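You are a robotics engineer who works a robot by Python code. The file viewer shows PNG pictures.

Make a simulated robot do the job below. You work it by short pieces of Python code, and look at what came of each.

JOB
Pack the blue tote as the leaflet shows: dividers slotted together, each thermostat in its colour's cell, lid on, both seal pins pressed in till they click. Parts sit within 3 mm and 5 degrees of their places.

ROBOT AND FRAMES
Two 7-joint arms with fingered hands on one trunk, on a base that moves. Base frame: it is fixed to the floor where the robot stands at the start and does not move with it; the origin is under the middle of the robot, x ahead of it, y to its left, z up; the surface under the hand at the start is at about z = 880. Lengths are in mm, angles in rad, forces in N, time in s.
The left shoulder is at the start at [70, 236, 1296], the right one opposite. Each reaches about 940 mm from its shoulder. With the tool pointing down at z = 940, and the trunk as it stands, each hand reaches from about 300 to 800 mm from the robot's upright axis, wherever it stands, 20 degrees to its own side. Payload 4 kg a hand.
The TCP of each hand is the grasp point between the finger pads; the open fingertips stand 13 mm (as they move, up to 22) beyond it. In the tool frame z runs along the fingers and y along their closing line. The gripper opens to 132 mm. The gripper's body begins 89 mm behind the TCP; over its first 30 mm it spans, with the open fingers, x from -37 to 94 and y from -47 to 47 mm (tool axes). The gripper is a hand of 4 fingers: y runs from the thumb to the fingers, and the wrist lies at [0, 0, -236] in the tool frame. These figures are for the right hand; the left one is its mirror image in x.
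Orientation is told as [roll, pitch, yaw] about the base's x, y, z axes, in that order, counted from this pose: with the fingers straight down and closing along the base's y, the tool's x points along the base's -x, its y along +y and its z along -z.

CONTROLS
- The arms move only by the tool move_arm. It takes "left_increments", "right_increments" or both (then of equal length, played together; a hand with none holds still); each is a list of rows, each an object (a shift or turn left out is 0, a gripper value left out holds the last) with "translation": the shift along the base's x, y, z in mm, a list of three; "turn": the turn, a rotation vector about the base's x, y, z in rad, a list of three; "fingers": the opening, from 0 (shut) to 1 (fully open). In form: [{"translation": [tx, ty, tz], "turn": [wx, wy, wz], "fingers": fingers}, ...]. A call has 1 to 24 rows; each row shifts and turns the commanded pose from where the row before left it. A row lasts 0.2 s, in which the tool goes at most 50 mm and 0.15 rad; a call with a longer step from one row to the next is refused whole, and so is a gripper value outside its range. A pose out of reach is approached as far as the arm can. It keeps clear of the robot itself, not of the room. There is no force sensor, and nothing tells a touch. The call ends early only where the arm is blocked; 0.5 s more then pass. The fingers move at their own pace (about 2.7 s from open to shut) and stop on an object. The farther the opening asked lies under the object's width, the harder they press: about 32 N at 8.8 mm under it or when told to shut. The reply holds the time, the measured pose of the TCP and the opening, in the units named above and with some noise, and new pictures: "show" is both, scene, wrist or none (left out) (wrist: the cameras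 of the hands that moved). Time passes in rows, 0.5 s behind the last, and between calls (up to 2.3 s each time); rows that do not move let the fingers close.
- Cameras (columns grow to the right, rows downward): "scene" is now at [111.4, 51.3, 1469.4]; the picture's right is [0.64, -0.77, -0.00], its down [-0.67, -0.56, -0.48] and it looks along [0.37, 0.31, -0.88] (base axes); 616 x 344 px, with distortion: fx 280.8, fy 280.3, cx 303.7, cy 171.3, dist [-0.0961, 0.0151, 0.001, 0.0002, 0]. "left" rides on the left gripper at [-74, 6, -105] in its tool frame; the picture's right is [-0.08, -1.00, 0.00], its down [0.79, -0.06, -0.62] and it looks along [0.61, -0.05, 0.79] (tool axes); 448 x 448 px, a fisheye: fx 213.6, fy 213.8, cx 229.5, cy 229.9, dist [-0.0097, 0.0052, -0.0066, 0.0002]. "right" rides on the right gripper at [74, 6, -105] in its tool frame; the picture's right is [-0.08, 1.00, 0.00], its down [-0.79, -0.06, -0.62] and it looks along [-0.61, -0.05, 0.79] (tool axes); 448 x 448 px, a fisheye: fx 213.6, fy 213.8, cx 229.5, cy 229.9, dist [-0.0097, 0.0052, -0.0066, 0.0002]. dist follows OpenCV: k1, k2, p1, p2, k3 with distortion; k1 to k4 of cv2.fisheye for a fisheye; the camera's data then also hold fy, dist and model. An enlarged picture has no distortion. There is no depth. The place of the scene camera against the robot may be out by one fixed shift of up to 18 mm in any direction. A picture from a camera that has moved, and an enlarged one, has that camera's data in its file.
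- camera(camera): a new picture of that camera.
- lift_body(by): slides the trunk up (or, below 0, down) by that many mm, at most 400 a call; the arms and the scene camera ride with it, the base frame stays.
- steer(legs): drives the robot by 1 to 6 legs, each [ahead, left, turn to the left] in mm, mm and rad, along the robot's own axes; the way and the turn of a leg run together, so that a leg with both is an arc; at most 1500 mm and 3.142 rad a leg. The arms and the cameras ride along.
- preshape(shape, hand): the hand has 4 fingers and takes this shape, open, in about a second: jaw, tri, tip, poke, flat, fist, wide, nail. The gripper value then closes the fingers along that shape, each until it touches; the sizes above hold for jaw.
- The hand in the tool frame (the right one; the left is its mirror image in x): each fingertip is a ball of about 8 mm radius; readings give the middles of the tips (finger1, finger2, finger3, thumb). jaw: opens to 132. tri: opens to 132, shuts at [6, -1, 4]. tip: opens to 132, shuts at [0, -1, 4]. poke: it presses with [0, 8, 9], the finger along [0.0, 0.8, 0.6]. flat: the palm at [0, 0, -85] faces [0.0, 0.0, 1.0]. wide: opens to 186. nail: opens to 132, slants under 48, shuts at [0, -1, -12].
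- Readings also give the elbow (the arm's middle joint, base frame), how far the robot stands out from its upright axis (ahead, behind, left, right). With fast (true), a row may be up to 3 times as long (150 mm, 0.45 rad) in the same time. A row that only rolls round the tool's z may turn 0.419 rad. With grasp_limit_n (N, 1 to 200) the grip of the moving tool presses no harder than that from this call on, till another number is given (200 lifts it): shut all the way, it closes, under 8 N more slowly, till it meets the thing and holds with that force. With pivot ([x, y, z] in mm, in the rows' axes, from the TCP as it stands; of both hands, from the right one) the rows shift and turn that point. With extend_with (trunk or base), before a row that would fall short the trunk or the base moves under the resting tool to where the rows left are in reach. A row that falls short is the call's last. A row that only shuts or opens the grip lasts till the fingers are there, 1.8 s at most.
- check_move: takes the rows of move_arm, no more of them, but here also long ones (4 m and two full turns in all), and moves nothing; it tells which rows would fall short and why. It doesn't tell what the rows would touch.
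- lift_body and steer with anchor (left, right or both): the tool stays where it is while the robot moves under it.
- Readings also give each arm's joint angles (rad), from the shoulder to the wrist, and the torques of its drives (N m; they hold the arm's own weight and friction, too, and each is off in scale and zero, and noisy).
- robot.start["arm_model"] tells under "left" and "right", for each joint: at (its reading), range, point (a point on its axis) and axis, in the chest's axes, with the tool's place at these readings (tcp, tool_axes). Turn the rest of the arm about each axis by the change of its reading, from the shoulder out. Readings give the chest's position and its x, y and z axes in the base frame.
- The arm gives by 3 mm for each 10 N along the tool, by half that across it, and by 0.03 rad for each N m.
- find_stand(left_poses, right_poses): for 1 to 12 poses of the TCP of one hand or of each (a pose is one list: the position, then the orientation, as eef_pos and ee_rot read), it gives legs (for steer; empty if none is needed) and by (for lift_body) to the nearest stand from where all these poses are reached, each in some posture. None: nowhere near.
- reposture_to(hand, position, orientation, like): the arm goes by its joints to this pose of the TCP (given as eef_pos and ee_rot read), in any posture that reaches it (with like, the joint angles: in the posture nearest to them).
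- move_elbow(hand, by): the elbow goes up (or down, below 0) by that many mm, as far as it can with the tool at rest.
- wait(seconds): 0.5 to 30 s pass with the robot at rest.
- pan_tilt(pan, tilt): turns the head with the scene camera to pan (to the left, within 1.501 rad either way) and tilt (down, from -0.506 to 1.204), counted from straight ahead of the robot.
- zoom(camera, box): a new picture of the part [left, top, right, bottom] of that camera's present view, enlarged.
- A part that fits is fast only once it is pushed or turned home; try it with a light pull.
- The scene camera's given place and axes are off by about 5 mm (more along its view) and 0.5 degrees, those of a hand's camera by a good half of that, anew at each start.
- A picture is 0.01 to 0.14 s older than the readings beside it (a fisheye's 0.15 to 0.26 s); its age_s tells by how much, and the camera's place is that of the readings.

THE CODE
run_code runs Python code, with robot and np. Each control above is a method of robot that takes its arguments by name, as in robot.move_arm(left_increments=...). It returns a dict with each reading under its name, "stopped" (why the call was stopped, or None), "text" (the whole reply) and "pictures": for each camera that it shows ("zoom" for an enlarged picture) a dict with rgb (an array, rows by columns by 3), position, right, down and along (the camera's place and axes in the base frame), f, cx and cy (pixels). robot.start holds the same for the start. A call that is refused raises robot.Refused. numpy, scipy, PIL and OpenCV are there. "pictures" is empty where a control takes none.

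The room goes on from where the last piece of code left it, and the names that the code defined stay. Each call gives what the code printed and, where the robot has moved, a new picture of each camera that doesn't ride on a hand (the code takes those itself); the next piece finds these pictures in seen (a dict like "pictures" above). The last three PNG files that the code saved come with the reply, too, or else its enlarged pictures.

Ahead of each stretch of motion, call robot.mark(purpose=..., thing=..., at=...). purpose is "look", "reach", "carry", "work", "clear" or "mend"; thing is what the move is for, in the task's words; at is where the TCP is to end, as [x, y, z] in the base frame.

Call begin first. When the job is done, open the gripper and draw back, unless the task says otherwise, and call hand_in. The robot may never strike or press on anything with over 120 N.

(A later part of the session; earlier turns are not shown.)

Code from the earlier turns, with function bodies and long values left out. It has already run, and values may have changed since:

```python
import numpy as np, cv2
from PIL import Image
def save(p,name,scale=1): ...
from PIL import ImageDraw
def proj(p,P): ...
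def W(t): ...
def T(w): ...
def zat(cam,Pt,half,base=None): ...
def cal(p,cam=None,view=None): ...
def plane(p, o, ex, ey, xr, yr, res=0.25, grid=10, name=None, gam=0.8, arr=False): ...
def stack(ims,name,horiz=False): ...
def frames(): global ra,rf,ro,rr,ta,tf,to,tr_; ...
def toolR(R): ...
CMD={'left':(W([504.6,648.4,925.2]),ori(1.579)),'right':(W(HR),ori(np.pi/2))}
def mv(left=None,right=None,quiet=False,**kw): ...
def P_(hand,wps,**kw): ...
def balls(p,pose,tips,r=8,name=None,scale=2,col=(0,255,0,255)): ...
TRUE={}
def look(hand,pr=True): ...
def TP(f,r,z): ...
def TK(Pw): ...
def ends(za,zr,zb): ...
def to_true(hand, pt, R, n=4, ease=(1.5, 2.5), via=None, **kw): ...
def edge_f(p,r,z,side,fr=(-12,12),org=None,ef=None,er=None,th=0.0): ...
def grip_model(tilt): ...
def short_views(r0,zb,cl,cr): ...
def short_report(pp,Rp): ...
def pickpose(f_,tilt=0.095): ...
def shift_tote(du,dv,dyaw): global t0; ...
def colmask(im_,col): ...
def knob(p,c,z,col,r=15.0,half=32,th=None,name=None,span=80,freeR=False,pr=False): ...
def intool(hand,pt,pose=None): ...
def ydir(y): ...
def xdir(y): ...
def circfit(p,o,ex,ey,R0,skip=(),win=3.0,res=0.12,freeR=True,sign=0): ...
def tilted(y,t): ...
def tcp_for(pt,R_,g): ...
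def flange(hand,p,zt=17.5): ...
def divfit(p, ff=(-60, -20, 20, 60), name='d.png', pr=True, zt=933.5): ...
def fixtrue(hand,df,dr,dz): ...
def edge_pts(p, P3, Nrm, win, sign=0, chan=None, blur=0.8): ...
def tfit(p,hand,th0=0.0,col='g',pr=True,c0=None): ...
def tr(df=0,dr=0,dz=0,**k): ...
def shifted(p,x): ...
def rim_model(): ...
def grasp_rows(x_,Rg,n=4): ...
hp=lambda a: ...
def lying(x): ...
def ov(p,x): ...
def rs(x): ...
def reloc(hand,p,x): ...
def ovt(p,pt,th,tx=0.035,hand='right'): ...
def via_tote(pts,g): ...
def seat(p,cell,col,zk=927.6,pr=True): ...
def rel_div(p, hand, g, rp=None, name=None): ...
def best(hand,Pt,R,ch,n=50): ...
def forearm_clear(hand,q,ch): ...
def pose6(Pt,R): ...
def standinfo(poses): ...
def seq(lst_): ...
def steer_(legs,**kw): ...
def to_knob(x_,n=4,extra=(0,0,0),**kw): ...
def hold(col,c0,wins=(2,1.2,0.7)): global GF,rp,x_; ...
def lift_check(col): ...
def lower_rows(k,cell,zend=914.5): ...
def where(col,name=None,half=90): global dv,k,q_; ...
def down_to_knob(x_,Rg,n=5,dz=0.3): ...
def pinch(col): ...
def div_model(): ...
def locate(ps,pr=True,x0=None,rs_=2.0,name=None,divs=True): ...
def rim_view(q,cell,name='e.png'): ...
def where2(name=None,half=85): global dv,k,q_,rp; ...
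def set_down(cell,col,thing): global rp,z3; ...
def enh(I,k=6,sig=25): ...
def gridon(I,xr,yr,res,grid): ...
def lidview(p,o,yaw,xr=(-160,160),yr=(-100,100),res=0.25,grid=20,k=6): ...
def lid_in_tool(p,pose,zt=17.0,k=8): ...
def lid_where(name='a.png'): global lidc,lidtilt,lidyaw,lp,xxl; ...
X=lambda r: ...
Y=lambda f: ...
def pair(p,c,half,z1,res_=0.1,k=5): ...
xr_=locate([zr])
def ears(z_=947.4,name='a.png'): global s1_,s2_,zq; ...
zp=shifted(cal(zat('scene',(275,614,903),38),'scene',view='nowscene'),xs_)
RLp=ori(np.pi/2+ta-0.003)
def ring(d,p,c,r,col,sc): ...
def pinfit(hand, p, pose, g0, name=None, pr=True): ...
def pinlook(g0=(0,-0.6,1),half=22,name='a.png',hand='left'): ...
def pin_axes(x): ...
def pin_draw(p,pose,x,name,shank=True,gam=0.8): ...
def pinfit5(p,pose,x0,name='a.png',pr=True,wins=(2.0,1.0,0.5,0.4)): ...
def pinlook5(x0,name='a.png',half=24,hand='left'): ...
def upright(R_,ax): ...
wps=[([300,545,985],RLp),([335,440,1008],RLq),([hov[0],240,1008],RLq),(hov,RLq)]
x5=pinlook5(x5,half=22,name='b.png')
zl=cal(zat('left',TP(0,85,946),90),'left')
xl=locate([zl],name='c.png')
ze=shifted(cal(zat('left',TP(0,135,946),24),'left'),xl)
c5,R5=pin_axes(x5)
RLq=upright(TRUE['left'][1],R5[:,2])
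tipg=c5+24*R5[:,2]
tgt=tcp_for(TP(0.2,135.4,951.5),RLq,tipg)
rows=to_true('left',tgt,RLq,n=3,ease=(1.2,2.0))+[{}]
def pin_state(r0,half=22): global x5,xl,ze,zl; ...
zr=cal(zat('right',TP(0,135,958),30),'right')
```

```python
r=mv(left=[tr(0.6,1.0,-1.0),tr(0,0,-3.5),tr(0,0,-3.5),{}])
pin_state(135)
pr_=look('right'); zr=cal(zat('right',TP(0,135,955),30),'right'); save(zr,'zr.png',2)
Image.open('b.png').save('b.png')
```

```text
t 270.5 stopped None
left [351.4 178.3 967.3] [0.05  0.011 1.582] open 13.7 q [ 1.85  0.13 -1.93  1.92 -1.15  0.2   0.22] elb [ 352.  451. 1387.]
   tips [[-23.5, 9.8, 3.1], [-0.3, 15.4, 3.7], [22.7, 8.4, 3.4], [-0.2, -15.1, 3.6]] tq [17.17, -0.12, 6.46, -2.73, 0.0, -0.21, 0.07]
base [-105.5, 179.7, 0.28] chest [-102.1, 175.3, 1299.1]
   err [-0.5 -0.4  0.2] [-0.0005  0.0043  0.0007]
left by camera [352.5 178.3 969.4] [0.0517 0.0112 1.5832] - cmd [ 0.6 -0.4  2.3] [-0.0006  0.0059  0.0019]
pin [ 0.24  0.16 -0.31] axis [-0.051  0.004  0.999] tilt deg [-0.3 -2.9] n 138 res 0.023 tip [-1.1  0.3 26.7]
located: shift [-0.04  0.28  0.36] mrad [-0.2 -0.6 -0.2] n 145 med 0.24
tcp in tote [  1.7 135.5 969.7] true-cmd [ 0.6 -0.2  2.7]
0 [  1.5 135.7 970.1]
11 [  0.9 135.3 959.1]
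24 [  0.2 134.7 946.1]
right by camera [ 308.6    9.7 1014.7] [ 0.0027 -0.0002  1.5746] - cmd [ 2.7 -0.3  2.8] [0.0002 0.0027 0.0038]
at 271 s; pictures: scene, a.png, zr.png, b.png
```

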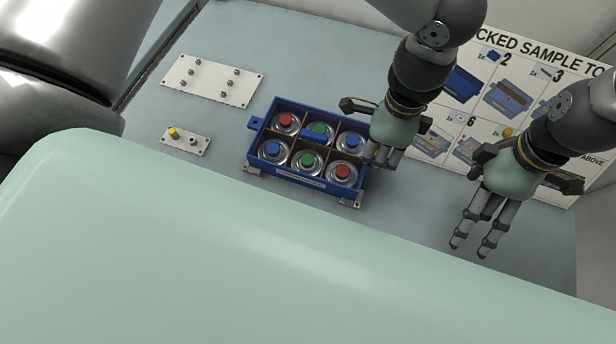

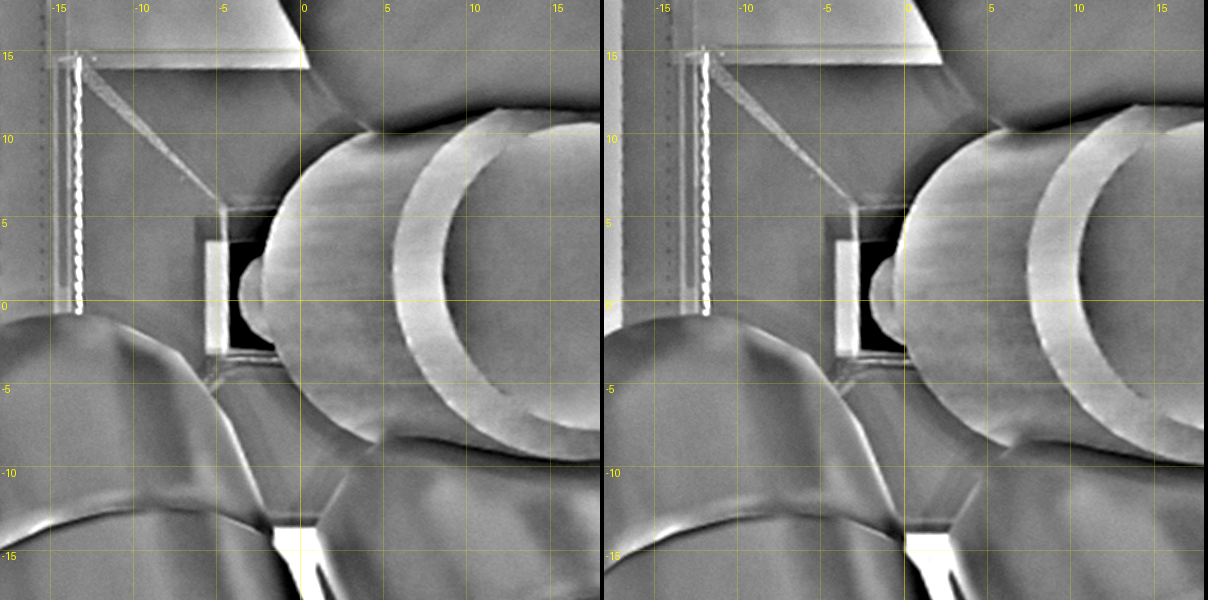

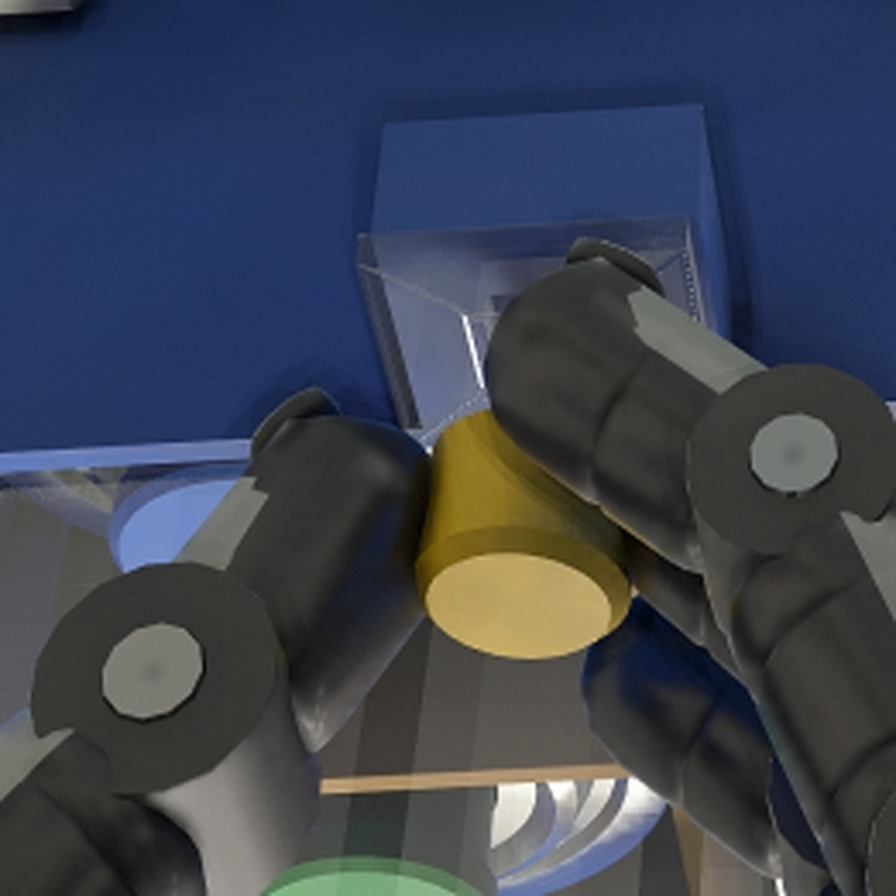

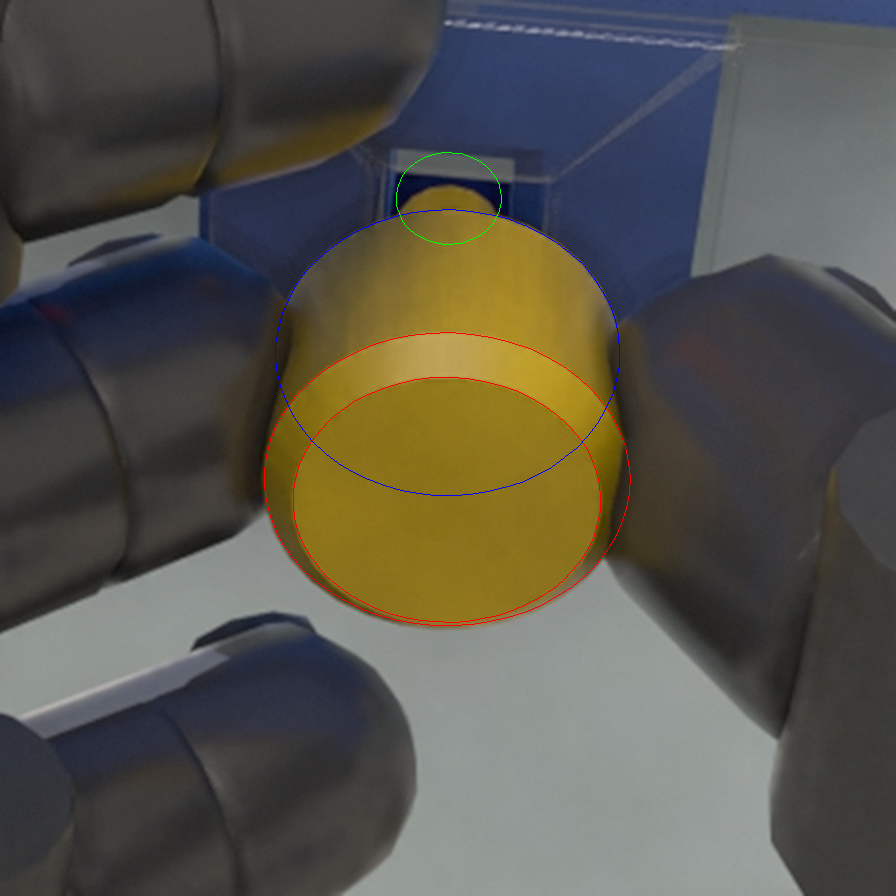

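```python
zs=cal(zat('scene',TP(0,135,955),30),'scene',view='nowscene'); save(zs,'s.png',2)
zz=cal(zat('left',TP(0,135,948),12),'left')
I=Image.fromarray(np.clip(255*(zz['rgb']/255.)**0.55,0,255).astype(np.uint8)).resize((896,896),Image.LANCZOS); I.save('a.png')
# leaflet pin
pr_=robot.camera(camera='right')['pictures']['right']
zl_=robot.zoom(camera='right',box=[5,128,50,173])['pictures']['zoom']; zl2=robot.zoom(camera='right',box=[35,85,100,150])['pictures']['zoom']
stack([Image.fromarray(q['rgb']).rotate(-90).resize((600,600),Image.LANCZOS) for q in (zl_,zl2)],'b.png',horiz=True)
```

```text
at 271 s; pictures: s.png, a.png, b.png
```

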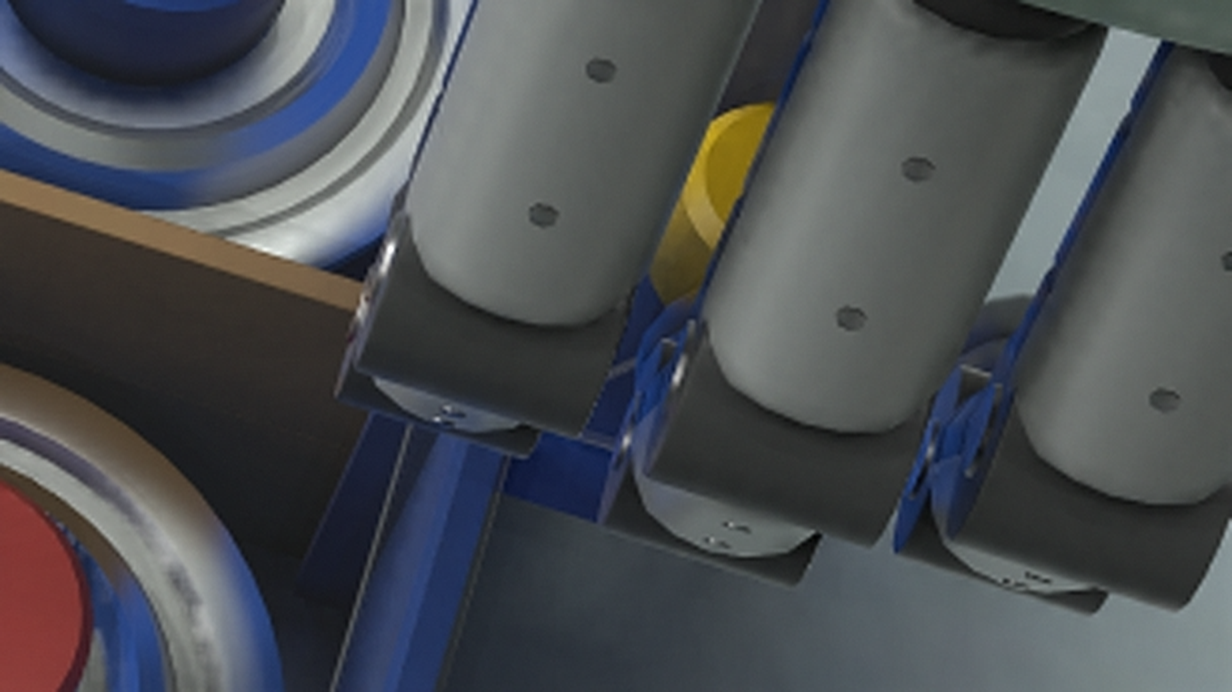

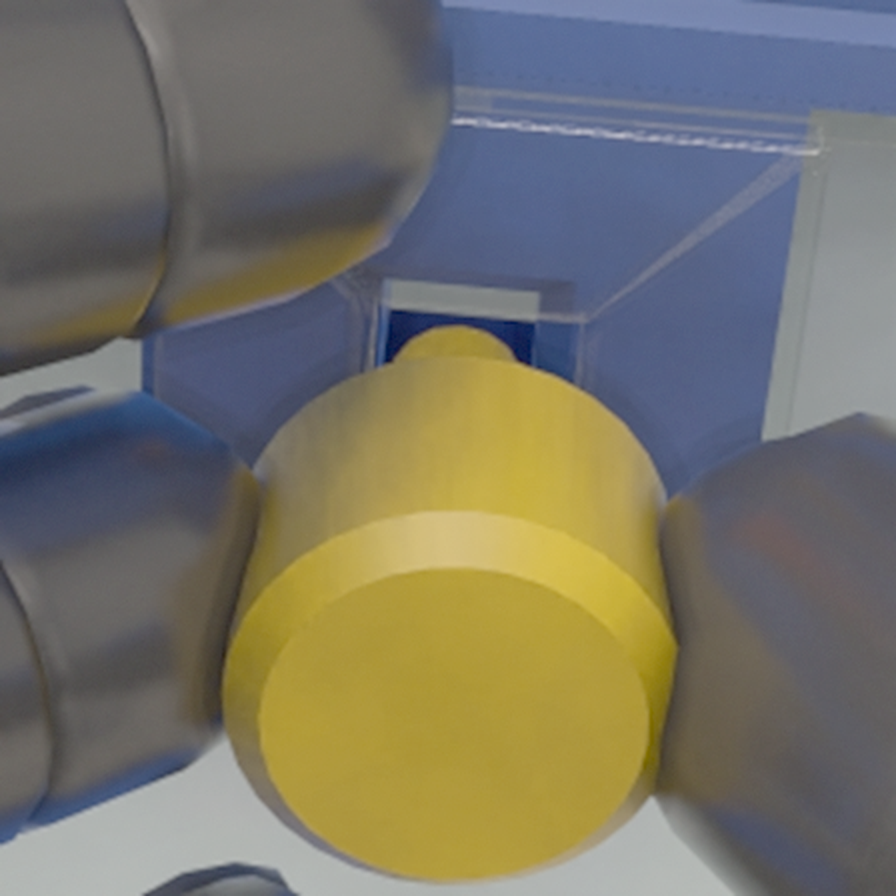

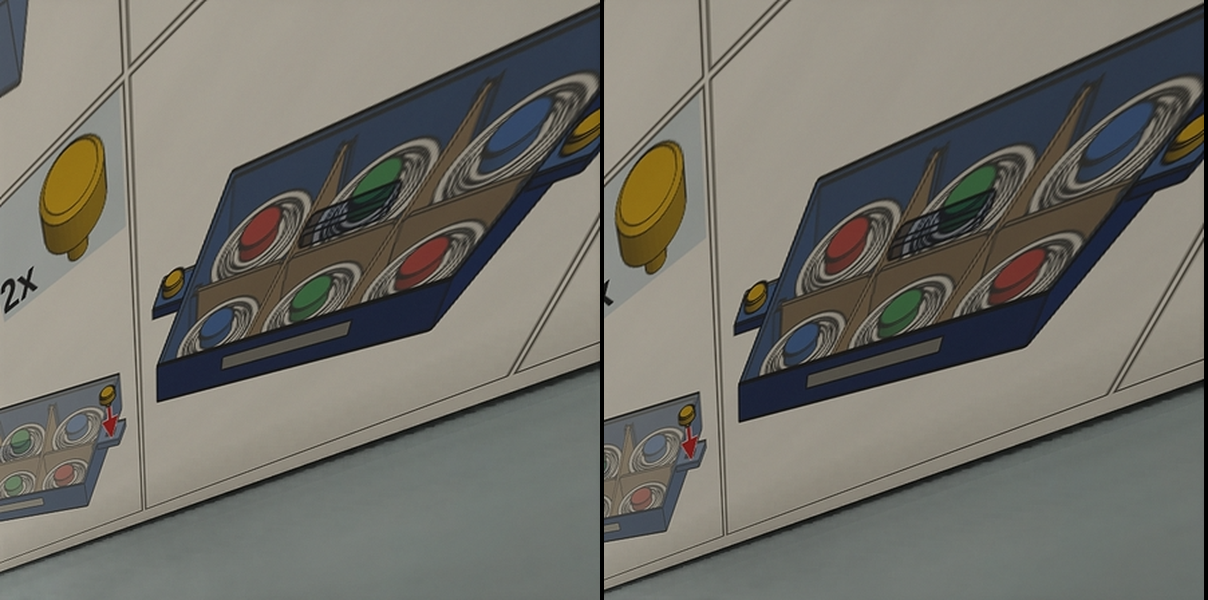

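```python
def right_loc():
    global xr_
    look('right',pr=False); zr=cal(zat('right',TP(0,125,948),95),'right'); xr_=locate([zr]); return xr_
right_loc()
zq=shifted(cal(zat('right',TP(0,135,958),24),'right'),xr_)
pin_draw(zq,TRUE['left'],x5,'a.png')
I=Image.open('a.png'); d=ImageDraw.Draw(I); sc=896/zq['rgb'].shape[0]
def sq(d,p,f0,r0,h,z_,col,sc):
    P=np.array([TP(f0+a*h,r0+b*h,z_) for a,b in ((1,1),(1,-1),(-1,-1),(-1,1),(1,1))]); uv=(proj(p,W(P))+0.5)*sc; d.line([tuple(q) for q in uv],fill=col)
sq(d,zq,0,135,14,944.7,(0,255,255),sc); sq(d,zq,0,135,5,944.7,(0,255,255),sc); sq(d,zq,0.8,135.6,14,947.7,(255,0,255),sc)
I.save('a.png')
```

```text
located: shift [ 0.81 -1.22  0.67] mrad [1.3 0.3 0.6] n 170 med 0.12
at 271 s; pictures: a.png
```

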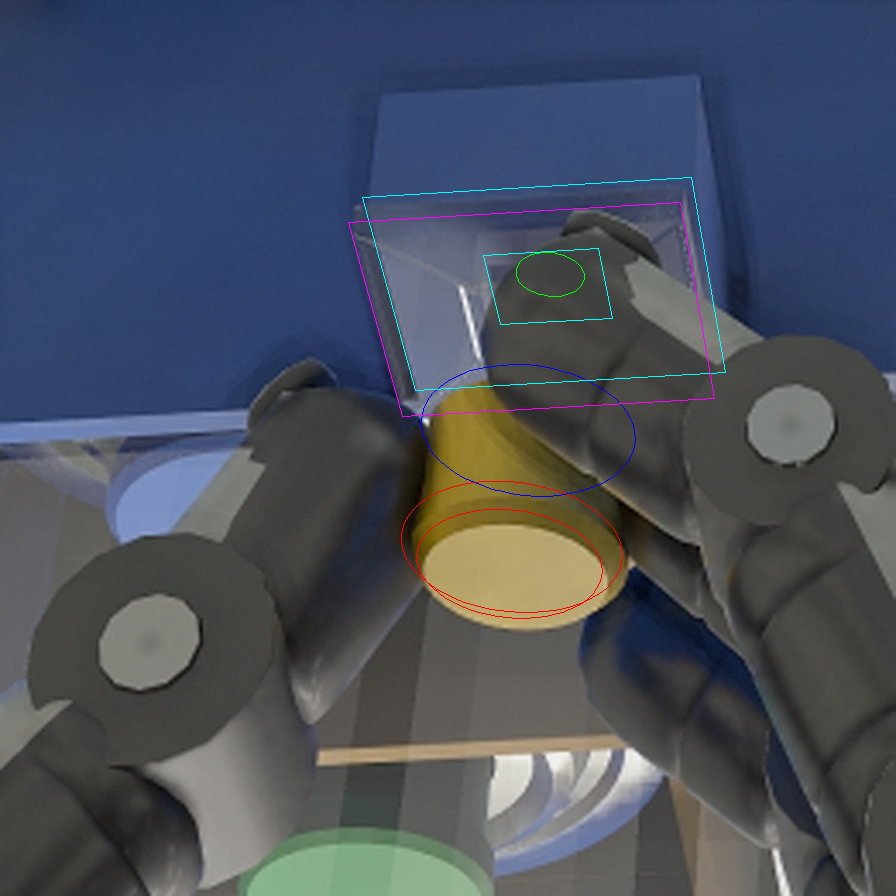

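```python
robot.mark(purpose='work',thing='first seal pin',at=W(TP(0,135,960)).round(0).tolist())
r=mv(left=[tr(-1.3,-0.7,0),tr(0,0,-1.5),{}])
pin_state(135); Image.open('b.png').save('b.png')
```

```text
t 271.2 stopped None
left [349.  179.6 965. ] [0.049 0.011 1.583] open 13.7 q [ 1.85  0.13 -1.93  1.93 -1.15  0.19  0.22] elb [ 354.  449. 1383.]
   tips [[-23.5, 9.8, 3.1], [-0.3, 15.4, 3.7], [22.7, 8.4, 3.4], [-0.2, -15.1, 3.6]] tq [16.62, -0.37, 7.0, -1.64, 0.09, 0.45, 0.12]
base [-105.5, 179.7, 0.28] chest [-101.6, 175.4, 1299.0]
   err [-1.5  0.2 -0.6] [-0.0004  0.0033  0.0017]
left by camera [351.  180.3 965.1] [0.0478 0.0109 1.583 ] - cmd [ 0.5  0.9 -0.5] [-0.0003  0.0021  0.0017]
pin [ 0.15  0.08 -0.27] axis [0.003 0.016 1.   ] tilt deg [-0.9  0.2] n 133 res 0.022 tip [ 0.2  0.5 26.7]
located: shift [ 1.08 -0.46  2.12] mrad [-0.2 -0.6 -0.3] n 141 med 0.21
tcp in tote [  1.4 134.2 967.2] true-cmd [1.6 0.4 1.6]
0 [  1.3 134.3 967.5]
11 [  0.6 134.5 956.5]
24 [ -0.2 134.7 943.5]
at 271 s; pictures: scene, c.png, a.png, b.png
```

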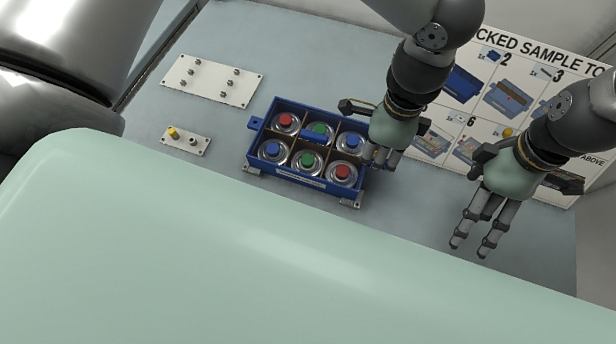

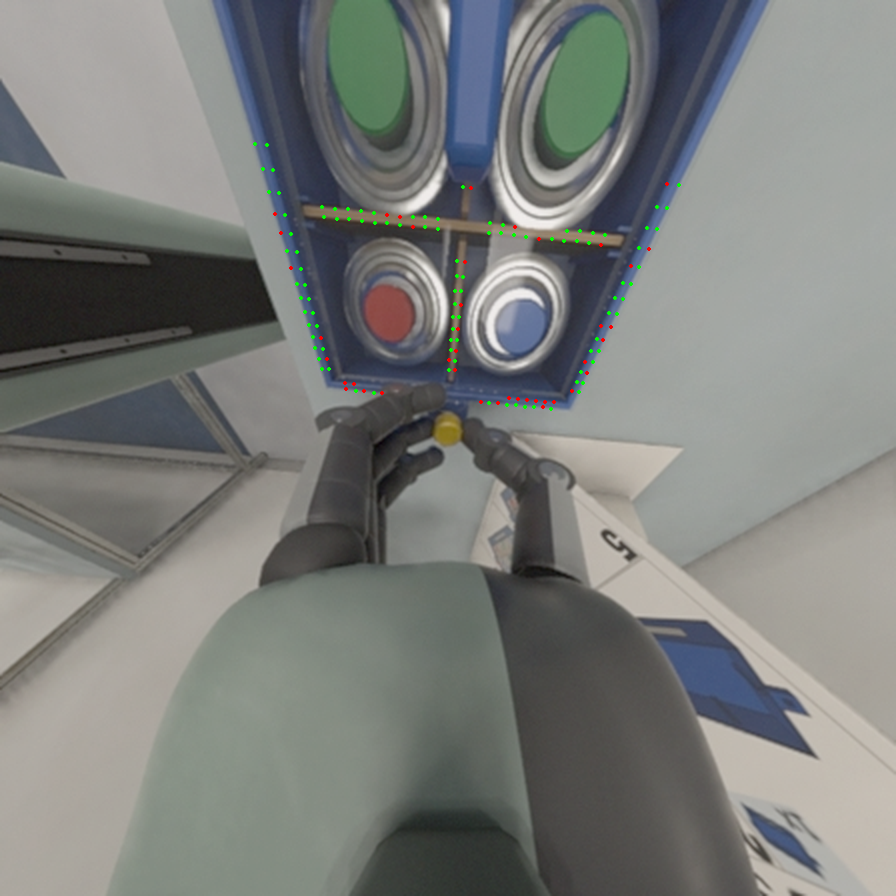

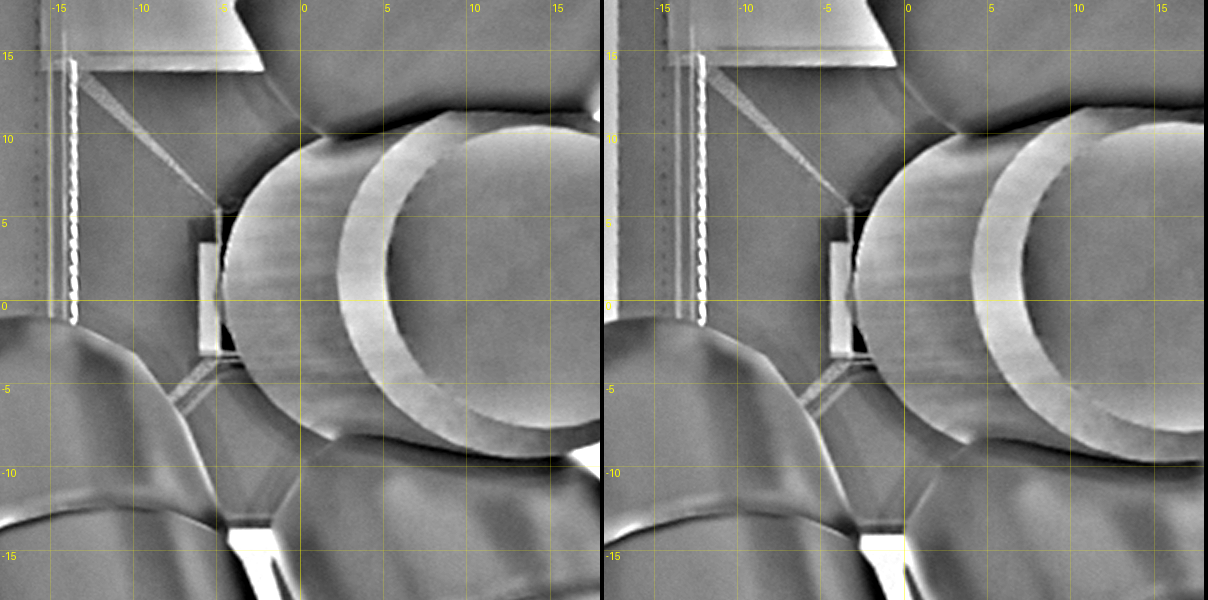

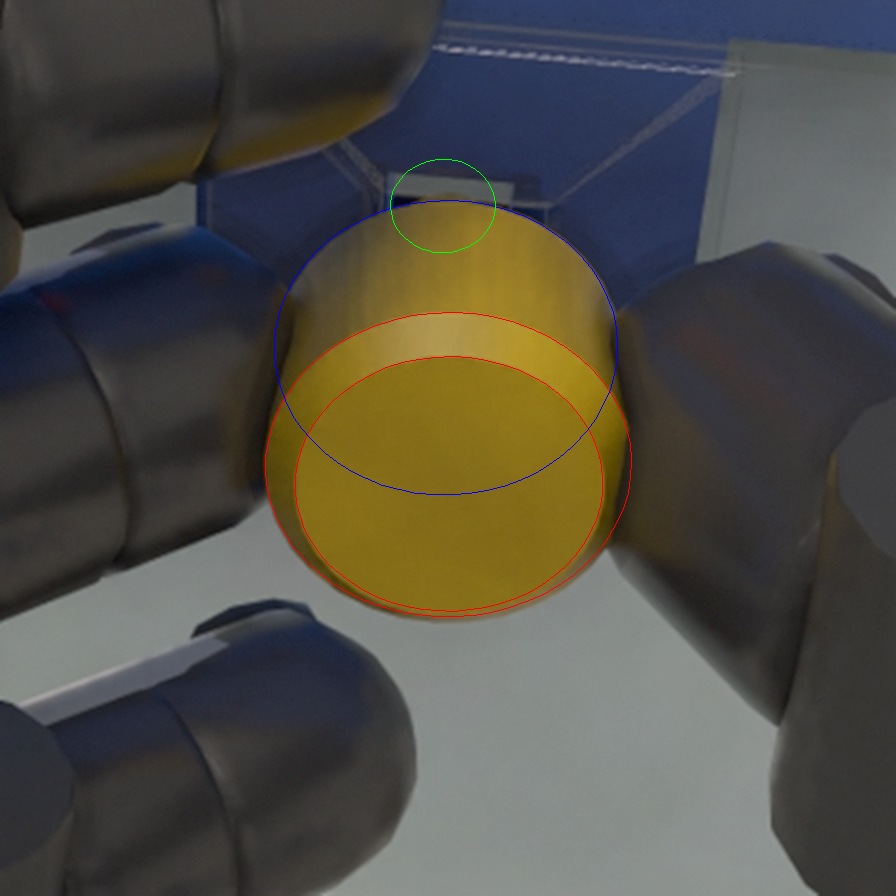

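```python
rv=(RLp*CMD['left'][1].inv()).as_rotvec(); print(T(rv).round(3))
rows=[tr(-1.3,0.4,-0.5,turn=(rv*0.9).tolist()),tr(0,0,-2.0),tr(0,0,-2.5),tr(0,0,-2.0),{}]
r=mv(left=rows)
pin_state(135); Image.open('b.png').save('b.png')
right_loc(); zq=shifted(cal(zat('right',TP(0,135,952),24),'right'),xr_); pin_draw(zq,TRUE['left'],x5,'c.png')
```

```text
[ 0.011 -0.046  0.001]
t 272.3 stopped None
left [347.5 178.7 961.5] [-0.     0.003  1.581] open 13.1 q [ 1.85  0.11 -1.94  1.96 -1.16  0.13  0.26] elb [ 353.  445. 1383.]
   tips [[-23.5, 9.8, 3.1], [-1.0, 15.5, 4.9], [22.7, 8.4, 3.4], [-0.2, -15.1, 3.6]] tq [13.96, -0.87, 4.66, -1.95, 0.3, 0.27, -0.02]
base [-105.5, 179.7, 0.28] chest [-102.6, 175.3, 1299.2]
   err [-1.7 -0.3  2.9] [-0.0019 -0.0046 -0.0005]
left by camera [349.2 178.6 961.2] [0.0039 0.0046 1.5837] - cmd [-0.  -0.4  2.6] [-0.0035 -0.0007  0.0022]
pin [-0.33  0.52 -1.75] axis [-0.006 -0.031  1.   ] tilt deg [ 1.8 -0.3] n 138 res 0.021 tip [-0.5 -0.3 25.2]
located: shift [1.45 0.12 0.71] mrad [-0.3 -0.4 -0.2] n 137 med 0.23
tcp in tote [ -0.1 135.3 962. ] true-cmd [ 1.4 -0.3  3.4]
0 [ -0.6 134.9 963.7]
11 [ -0.3 134.9 952.7]
24 [  0.  134.9 939.7]
located: shift [1.36 0.03 0.69] mrad [ 1.5 -0.1  0.3] n 158 med 0.11
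at 272 s; pictures: scene, a.png, b.png, c.png
```

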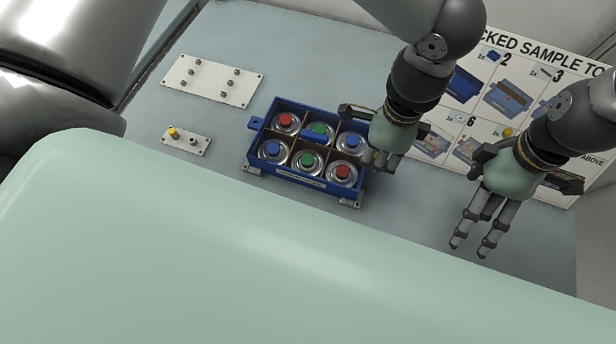

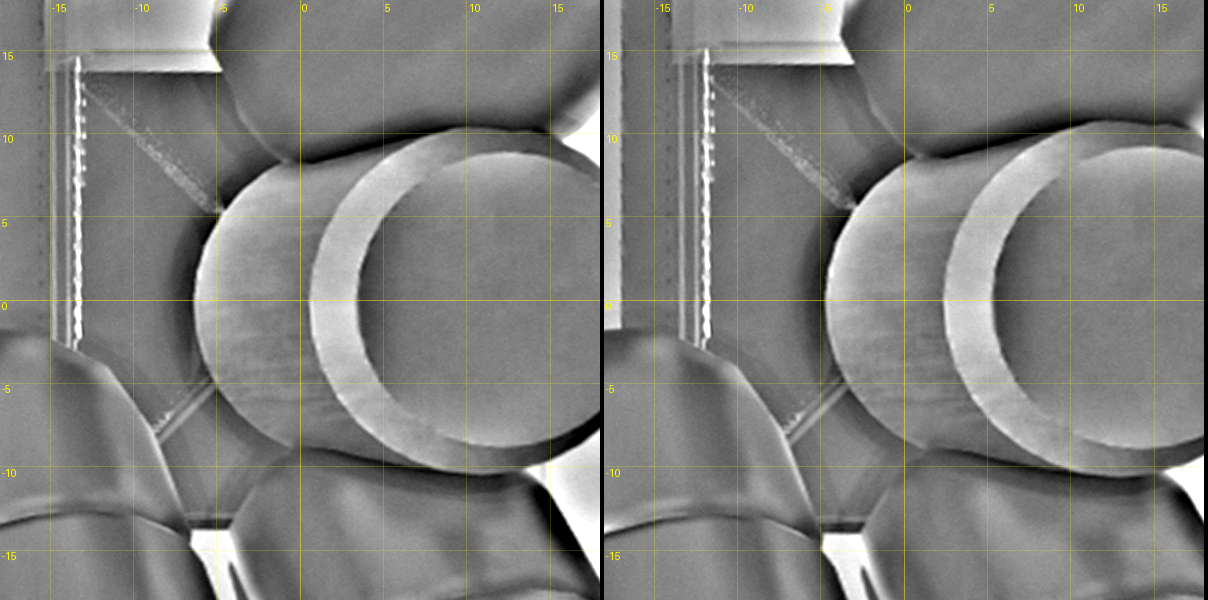

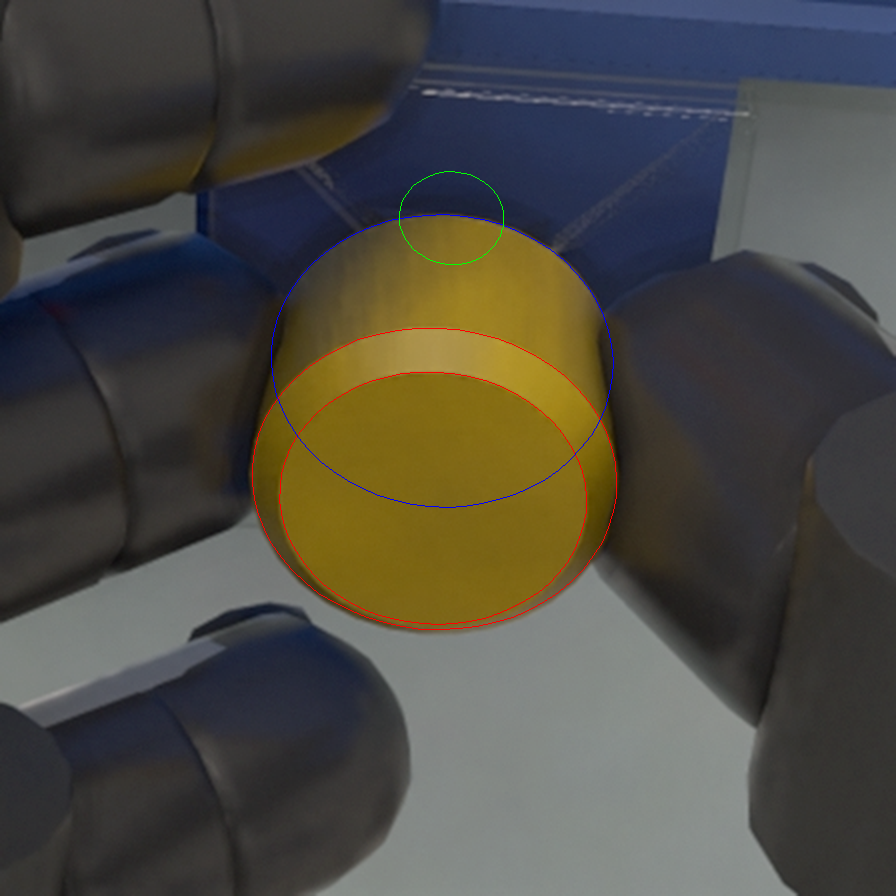

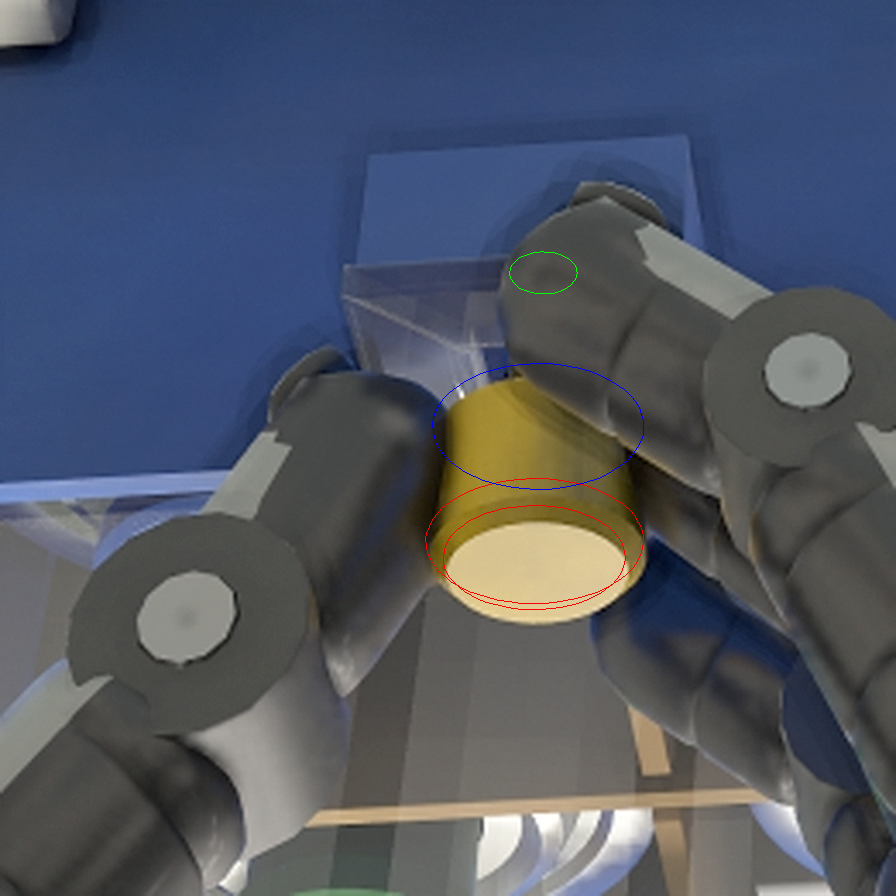

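```python
robot.mark(purpose='work',thing='first seal pin',at=W(TP(8,135,982)).round(0).tolist())
rows=[tr(0,0,3.0),dict(fingers=26/132),tr(0,0,8),tr(0,0,10),tr(4,0,3,fingers=0.0),tr(3.7,0,0),{},{},{}]
r=mv(left=rows,grasp_limit_n=200)
def pin_free(r0,z0,cams=('left','right')):
    # pose of a pin that stands in the ear, in the tote frame
    global xl,zl,zp
    look('left'); zl=cal(zat('left',TP(0,r0-50*(1 if r0>0 else -0.4),946),90),'left'); xl=locate([zl]); reloc('left',zl,xl)
    zp=shifted(cal(zat('left',TP(0,r0,z0-3),24),'left'),xl)
    g0=intool('left',TP(0,r0,z0)); x=pinfit5(zp,TRUE['left'],[*g0,0,0],name='b.png')
    c5,R5=pin_axes(x)
    for dz in (0,11): print(dz,TK(TRUE['left'][0]+toolR(TRUE['left'][1])@(c5+dz*R5[:,2])).round(2))
    return x
xp=pin_free(135,963.7)
right_loc(); zq=shifted(cal(zat('right',TP(0,135,958),28),'right'),xr_); save(zq,'c.png',2)
```

```text
t 275.4 stopped None
left [354.9 181.  982.5] [0.006 0.004 1.584] open 0.1 q [ 1.88  0.13 -1.91  1.95 -1.18  0.18  0.24] elb [ 350.  450. 1396.]
   tips [[-23.1, 2.9, 4.7], [-0.3, 6.5, 5.3], [22.6, 4.1, 3.9], [-0.4, -7.0, 3.3]] tq [17.64, 0.41, 7.28, -2.34, -0.08, 0.11, 0.0]
base [-105.5, 179.7, 0.28] chest [-101.6, 175.4, 1299.0]
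   err [-2.   1.9 -0.1] [-0.003   0.0014  0.0024]
left by camera [357.6 180.1 982.3] [0.0034 0.0011 1.582 ] - cmd [ 0.7  1.  -0.3] [-0.     -0.0012  0.0005]
located: shift [ 0.18 -0.38  0.19] mrad [-0.3 -0.2  0.4] n 154 med 0.22
tcp in tote [  7.1 134.4 982.5] true-cmd [ 0.9  0.6 -0.1]
Traceback (most recent call last):
  File "code219", line 13, in <module>
    xp=pin_free(135,963.7)
  File "code219", line 9, in pin_free
    g0=intool('left',TP(0,r0,z0)); x=pinfit5(zp,TRUE['left'],[*g0,0,0],name='b.png')
                                     ~~~~~~~^^^^^^^^^^^^^^^^^^^^^^^^^^^^^^^^^^^^^^^^
  File "code207", line 32, in pinfit5
    s=least_squares(rs_,x,loss='cauchy',f_scale=0.1*max(1,win*2)); x=s.x
  File "code207", line 31, in rs_
    c,Rm=pin_axes(y); o=Rm.T@(cam_t-c); D=O[:,2:]@Rm; X=o+D*((O[:,0]-o[2])/D[:,2])[:,None]; return np.linalg.norm(X[:,:2],axis=1)-O[:,1]
                                          ~^^^^^^
IndexError: too many indices for array: array is 1-dimensional, but 2 were indexed
at 275 s; pictures: scene, 1204_zoom.png, 1206_zoom.png
```

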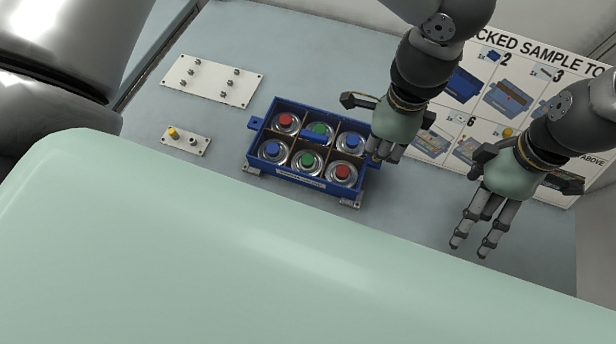

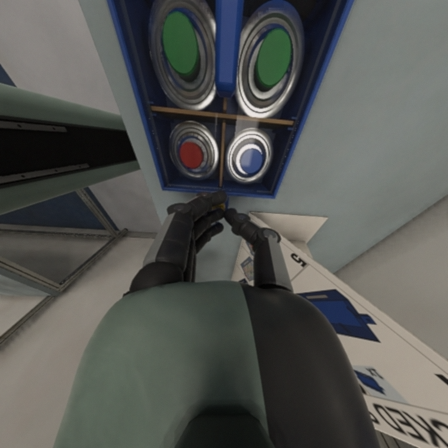

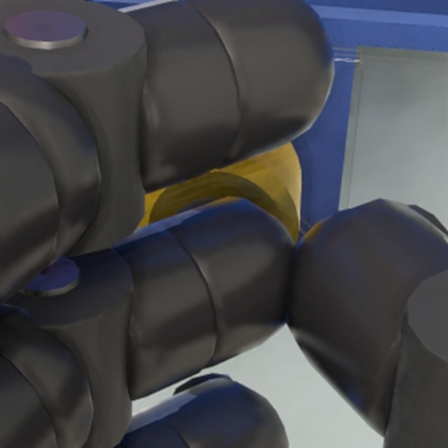

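```python
right_loc(); zq=shifted(cal(zat('right',TP(0,135,960),28),'right'),xr_)
def ringT(d,p,f0,r0,z_,r,col,sc):
    th=np.linspace(0,2*np.pi,60); P=np.array(TP(f0,r0,z_))+np.c_[r*np.cos(th),r*np.sin(th),0*th]
    uv=(proj(p,W(P))+0.5)*sc; d.line([tuple(q) for q in uv],fill=col)
I=balls(zq,TRUE['left'],[(0,6.5,5),(22.6,4,4)]); d=ImageDraw.Draw(I); sc=I.height/zq['rgb'].shape[0]
ringT(d,zq,0,135,965.2,7.5,(255,0,0),sc); ringT(d,zq,0,135,952.7,9,(0,0,255),sc); sq(d,zq,0,135,14,944.7,(0,255,255),sc); I.save('a.png')
```

```text
located: shift [ 0.6   0.47 -0.15] mrad [0.9 0.2 0.7] n 176 med 0.12
at 275 s; pictures: a.png
```

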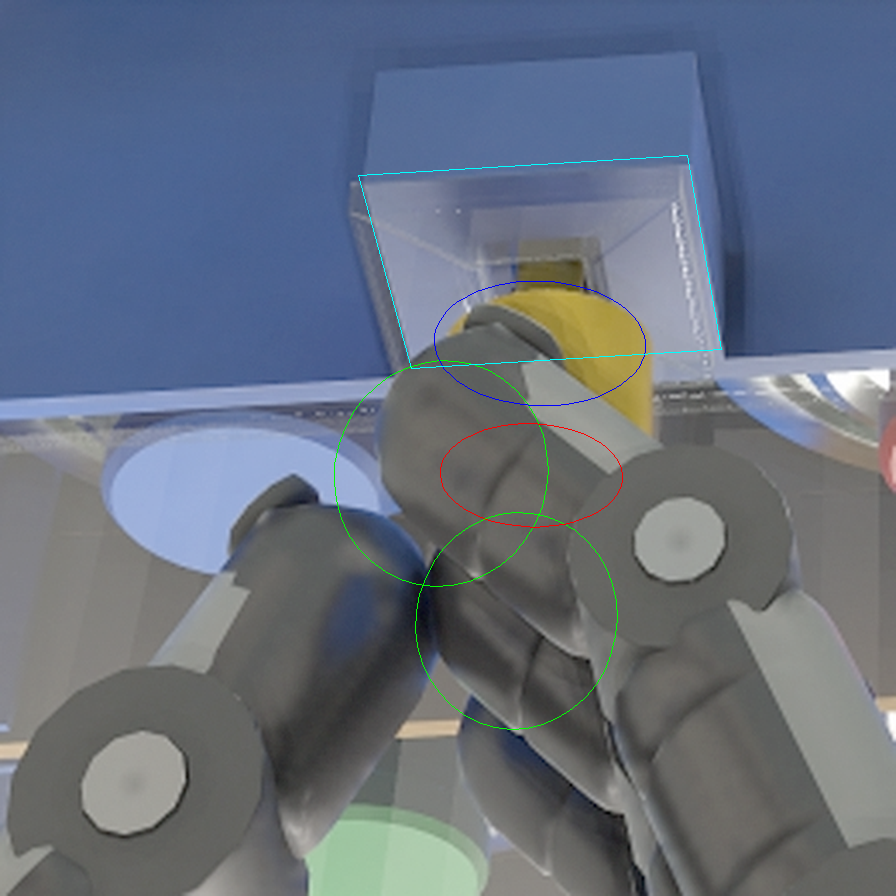

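```python
robot.mark(purpose='work',thing='first seal pin',at=W(TP(8.5,135,974)).round(0).tolist())
r=mv(left=[tr(1.4,0.6,-2),tr(0,0,-4),tr(0,0,-4),tr(0,0,-3.5),tr(0,0,-3),{}])
def rview(r0=135,name='a.png',zs=(949.2,)):
    global zq
    right_loc(); zq=shifted(cal(zat('right',TP(0,r0,952),24),'right'),xr_)
    I=Image.fromarray(np.clip(255*(zq['rgb']/255.)**0.7,0,255).astype(np.uint8)).resize((896,896),Image.LANCZOS); d=ImageDraw.Draw(I); sc=896/zq['rgb'].shape[0]
    for z_ in zs: ringT(d,zq,0,r0,z_,9,(255,0,0),sc)
    sq(d,zq,0,r0,14,944.7,(0,255,255),sc); I.save(name)
rview()
look('left'); zl=cal(zat('left',TP(0,85,946),90),'left'); xl=locate([zl]); reloc('left',zl,xl); save(cal(zat('left',TP(0,135,958),28),'left'),'b.png',2)
```

```text
t 277.1 stopped None
left [357.2 180.1 975.9] [0.01  0.005 1.581] open 0.1 q [ 1.87  0.12 -1.92  1.93 -1.18  0.18  0.22] elb [ 354.  450. 1390.]
   tips [[-23.2, -10.0, -1.0], [-0.3, 11.0, 5.0], [23.5, -8.2, -0.8], [0.2, 0.9, -0.1]] tq [9.88, -1.22, 1.4, -2.23, 0.85, -0.77, 0.05]
base [-105.5, 179.7, 0.28] chest [-104.1, 174.6, 1297.5]
   err [-1.2  1.6  9.8] [-0.004   0.0054 -0.0006]
located: shift [1.24 0.77 1.07] mrad [1.1 0.  0.6] n 173 med 0.12
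left by camera [358.7 179.9 975.9] [0.0096 0.0044 1.5802] - cmd [0.3 1.4 9.8] [-0.0034  0.005  -0.0014]
located: shift [ 0.79 -0.63  0.37] mrad [-0.2 -0.7  0.9] n 147 med 0.29
tcp in tote [  8.8 134.9 976.3] true-cmd [ 1.3  0.7 10.2]
at 279 s; pictures: scene, a.png, b.png
```

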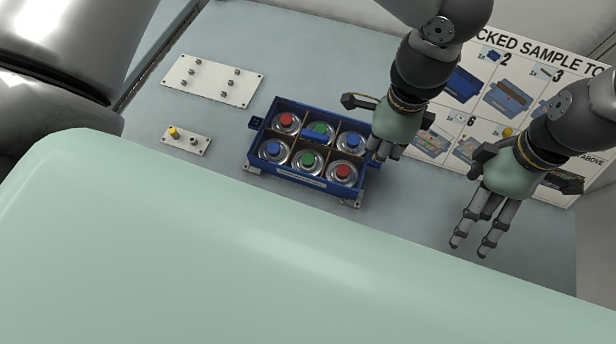

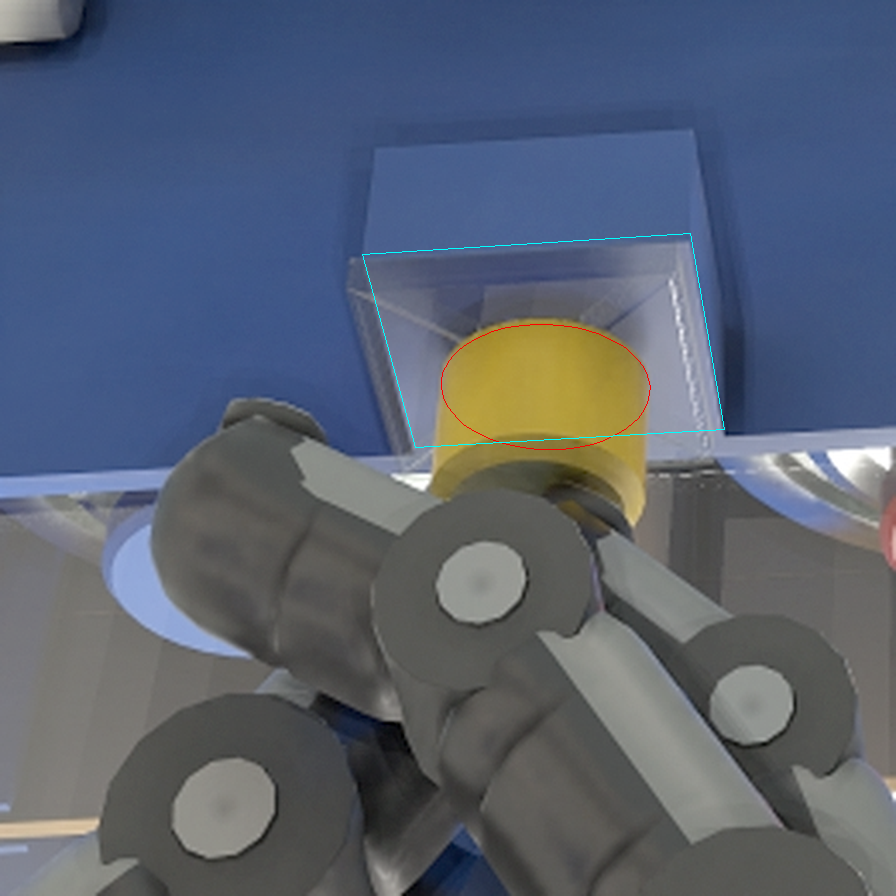

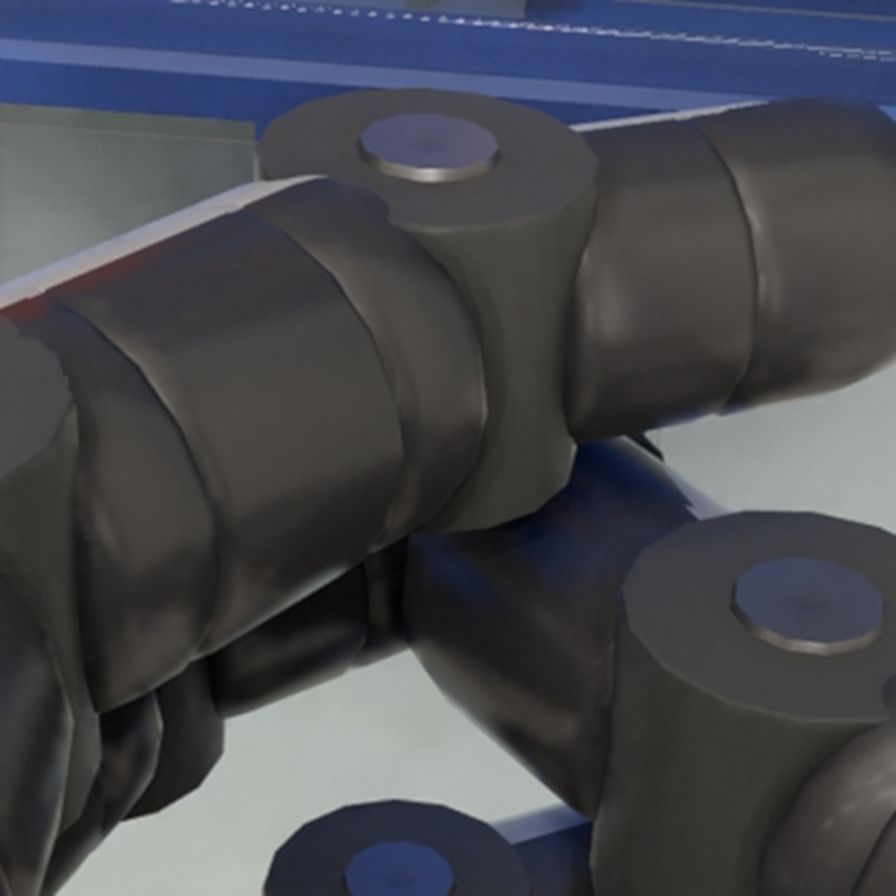

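```python
robot.mark(purpose='work',thing='first seal pin',at=W(TP(0,135,961.5)).round(0).tolist())
rows=[tr(0,0,7),tr(0,0,6.5),tr(-2,0,1,fingers=30/132),tr(-3,0,0),tr(-3.3,0,0),{},{}]
r=mv(left=rows,grasp_limit_n=12)
xp=pin_free(135,959.0)
rview()
```

```text
t 280.5 stopped None
left [349.5 178.7 979.7] [0.005 0.004 1.583] open 29.9 q [ 1.88  0.12 -1.92  1.97 -1.17  0.17  0.26] elb [ 354.  447. 1396.]
   tips [[-23.0, 23.1, 5.2], [-0.5, 23.5, 4.3], [22.8, 21.1, 5.1], [-0.3, -25.2, 3.2]] tq [17.98, 1.08, 7.15, -2.48, -0.16, 0.29, 0.03]
base [-105.5, 179.6, 0.28] chest [-101.5, 175.8, 1300.0]
   err [-0.6  0.3 -0.9] [-0.0029  0.0004  0.0015]
left by camera [349.8 179.8 978.6] [0.0054 0.0045 1.5829] - cmd [-0.2  1.4 -2. ] [-0.0034  0.0008  0.0013]
located: shift [ 1.22 -0.84  1.99] mrad [-0.5 -0.5  0.4] n 153 med 0.27
tcp in tote [  0.3 135.  980.6] true-cmd [1.1 0.6 0. ]
pin [-0.35 -0.05 20.44] axis [-0.013 -0.003  1.   ] tilt deg [ 0.2 -0.7] n 145 res 0.019 tip [-0.7 -0.1 47.4]
0 [  0.3 134.8 960.2]
11 [  0.3 134.7 949.2]
located: shift [-0.26 -0.37  1.34] mrad [ 1.4 -0.3  1.1] n 185 med 0.12
at 281 s; pictures: scene, b.png, a.png
```

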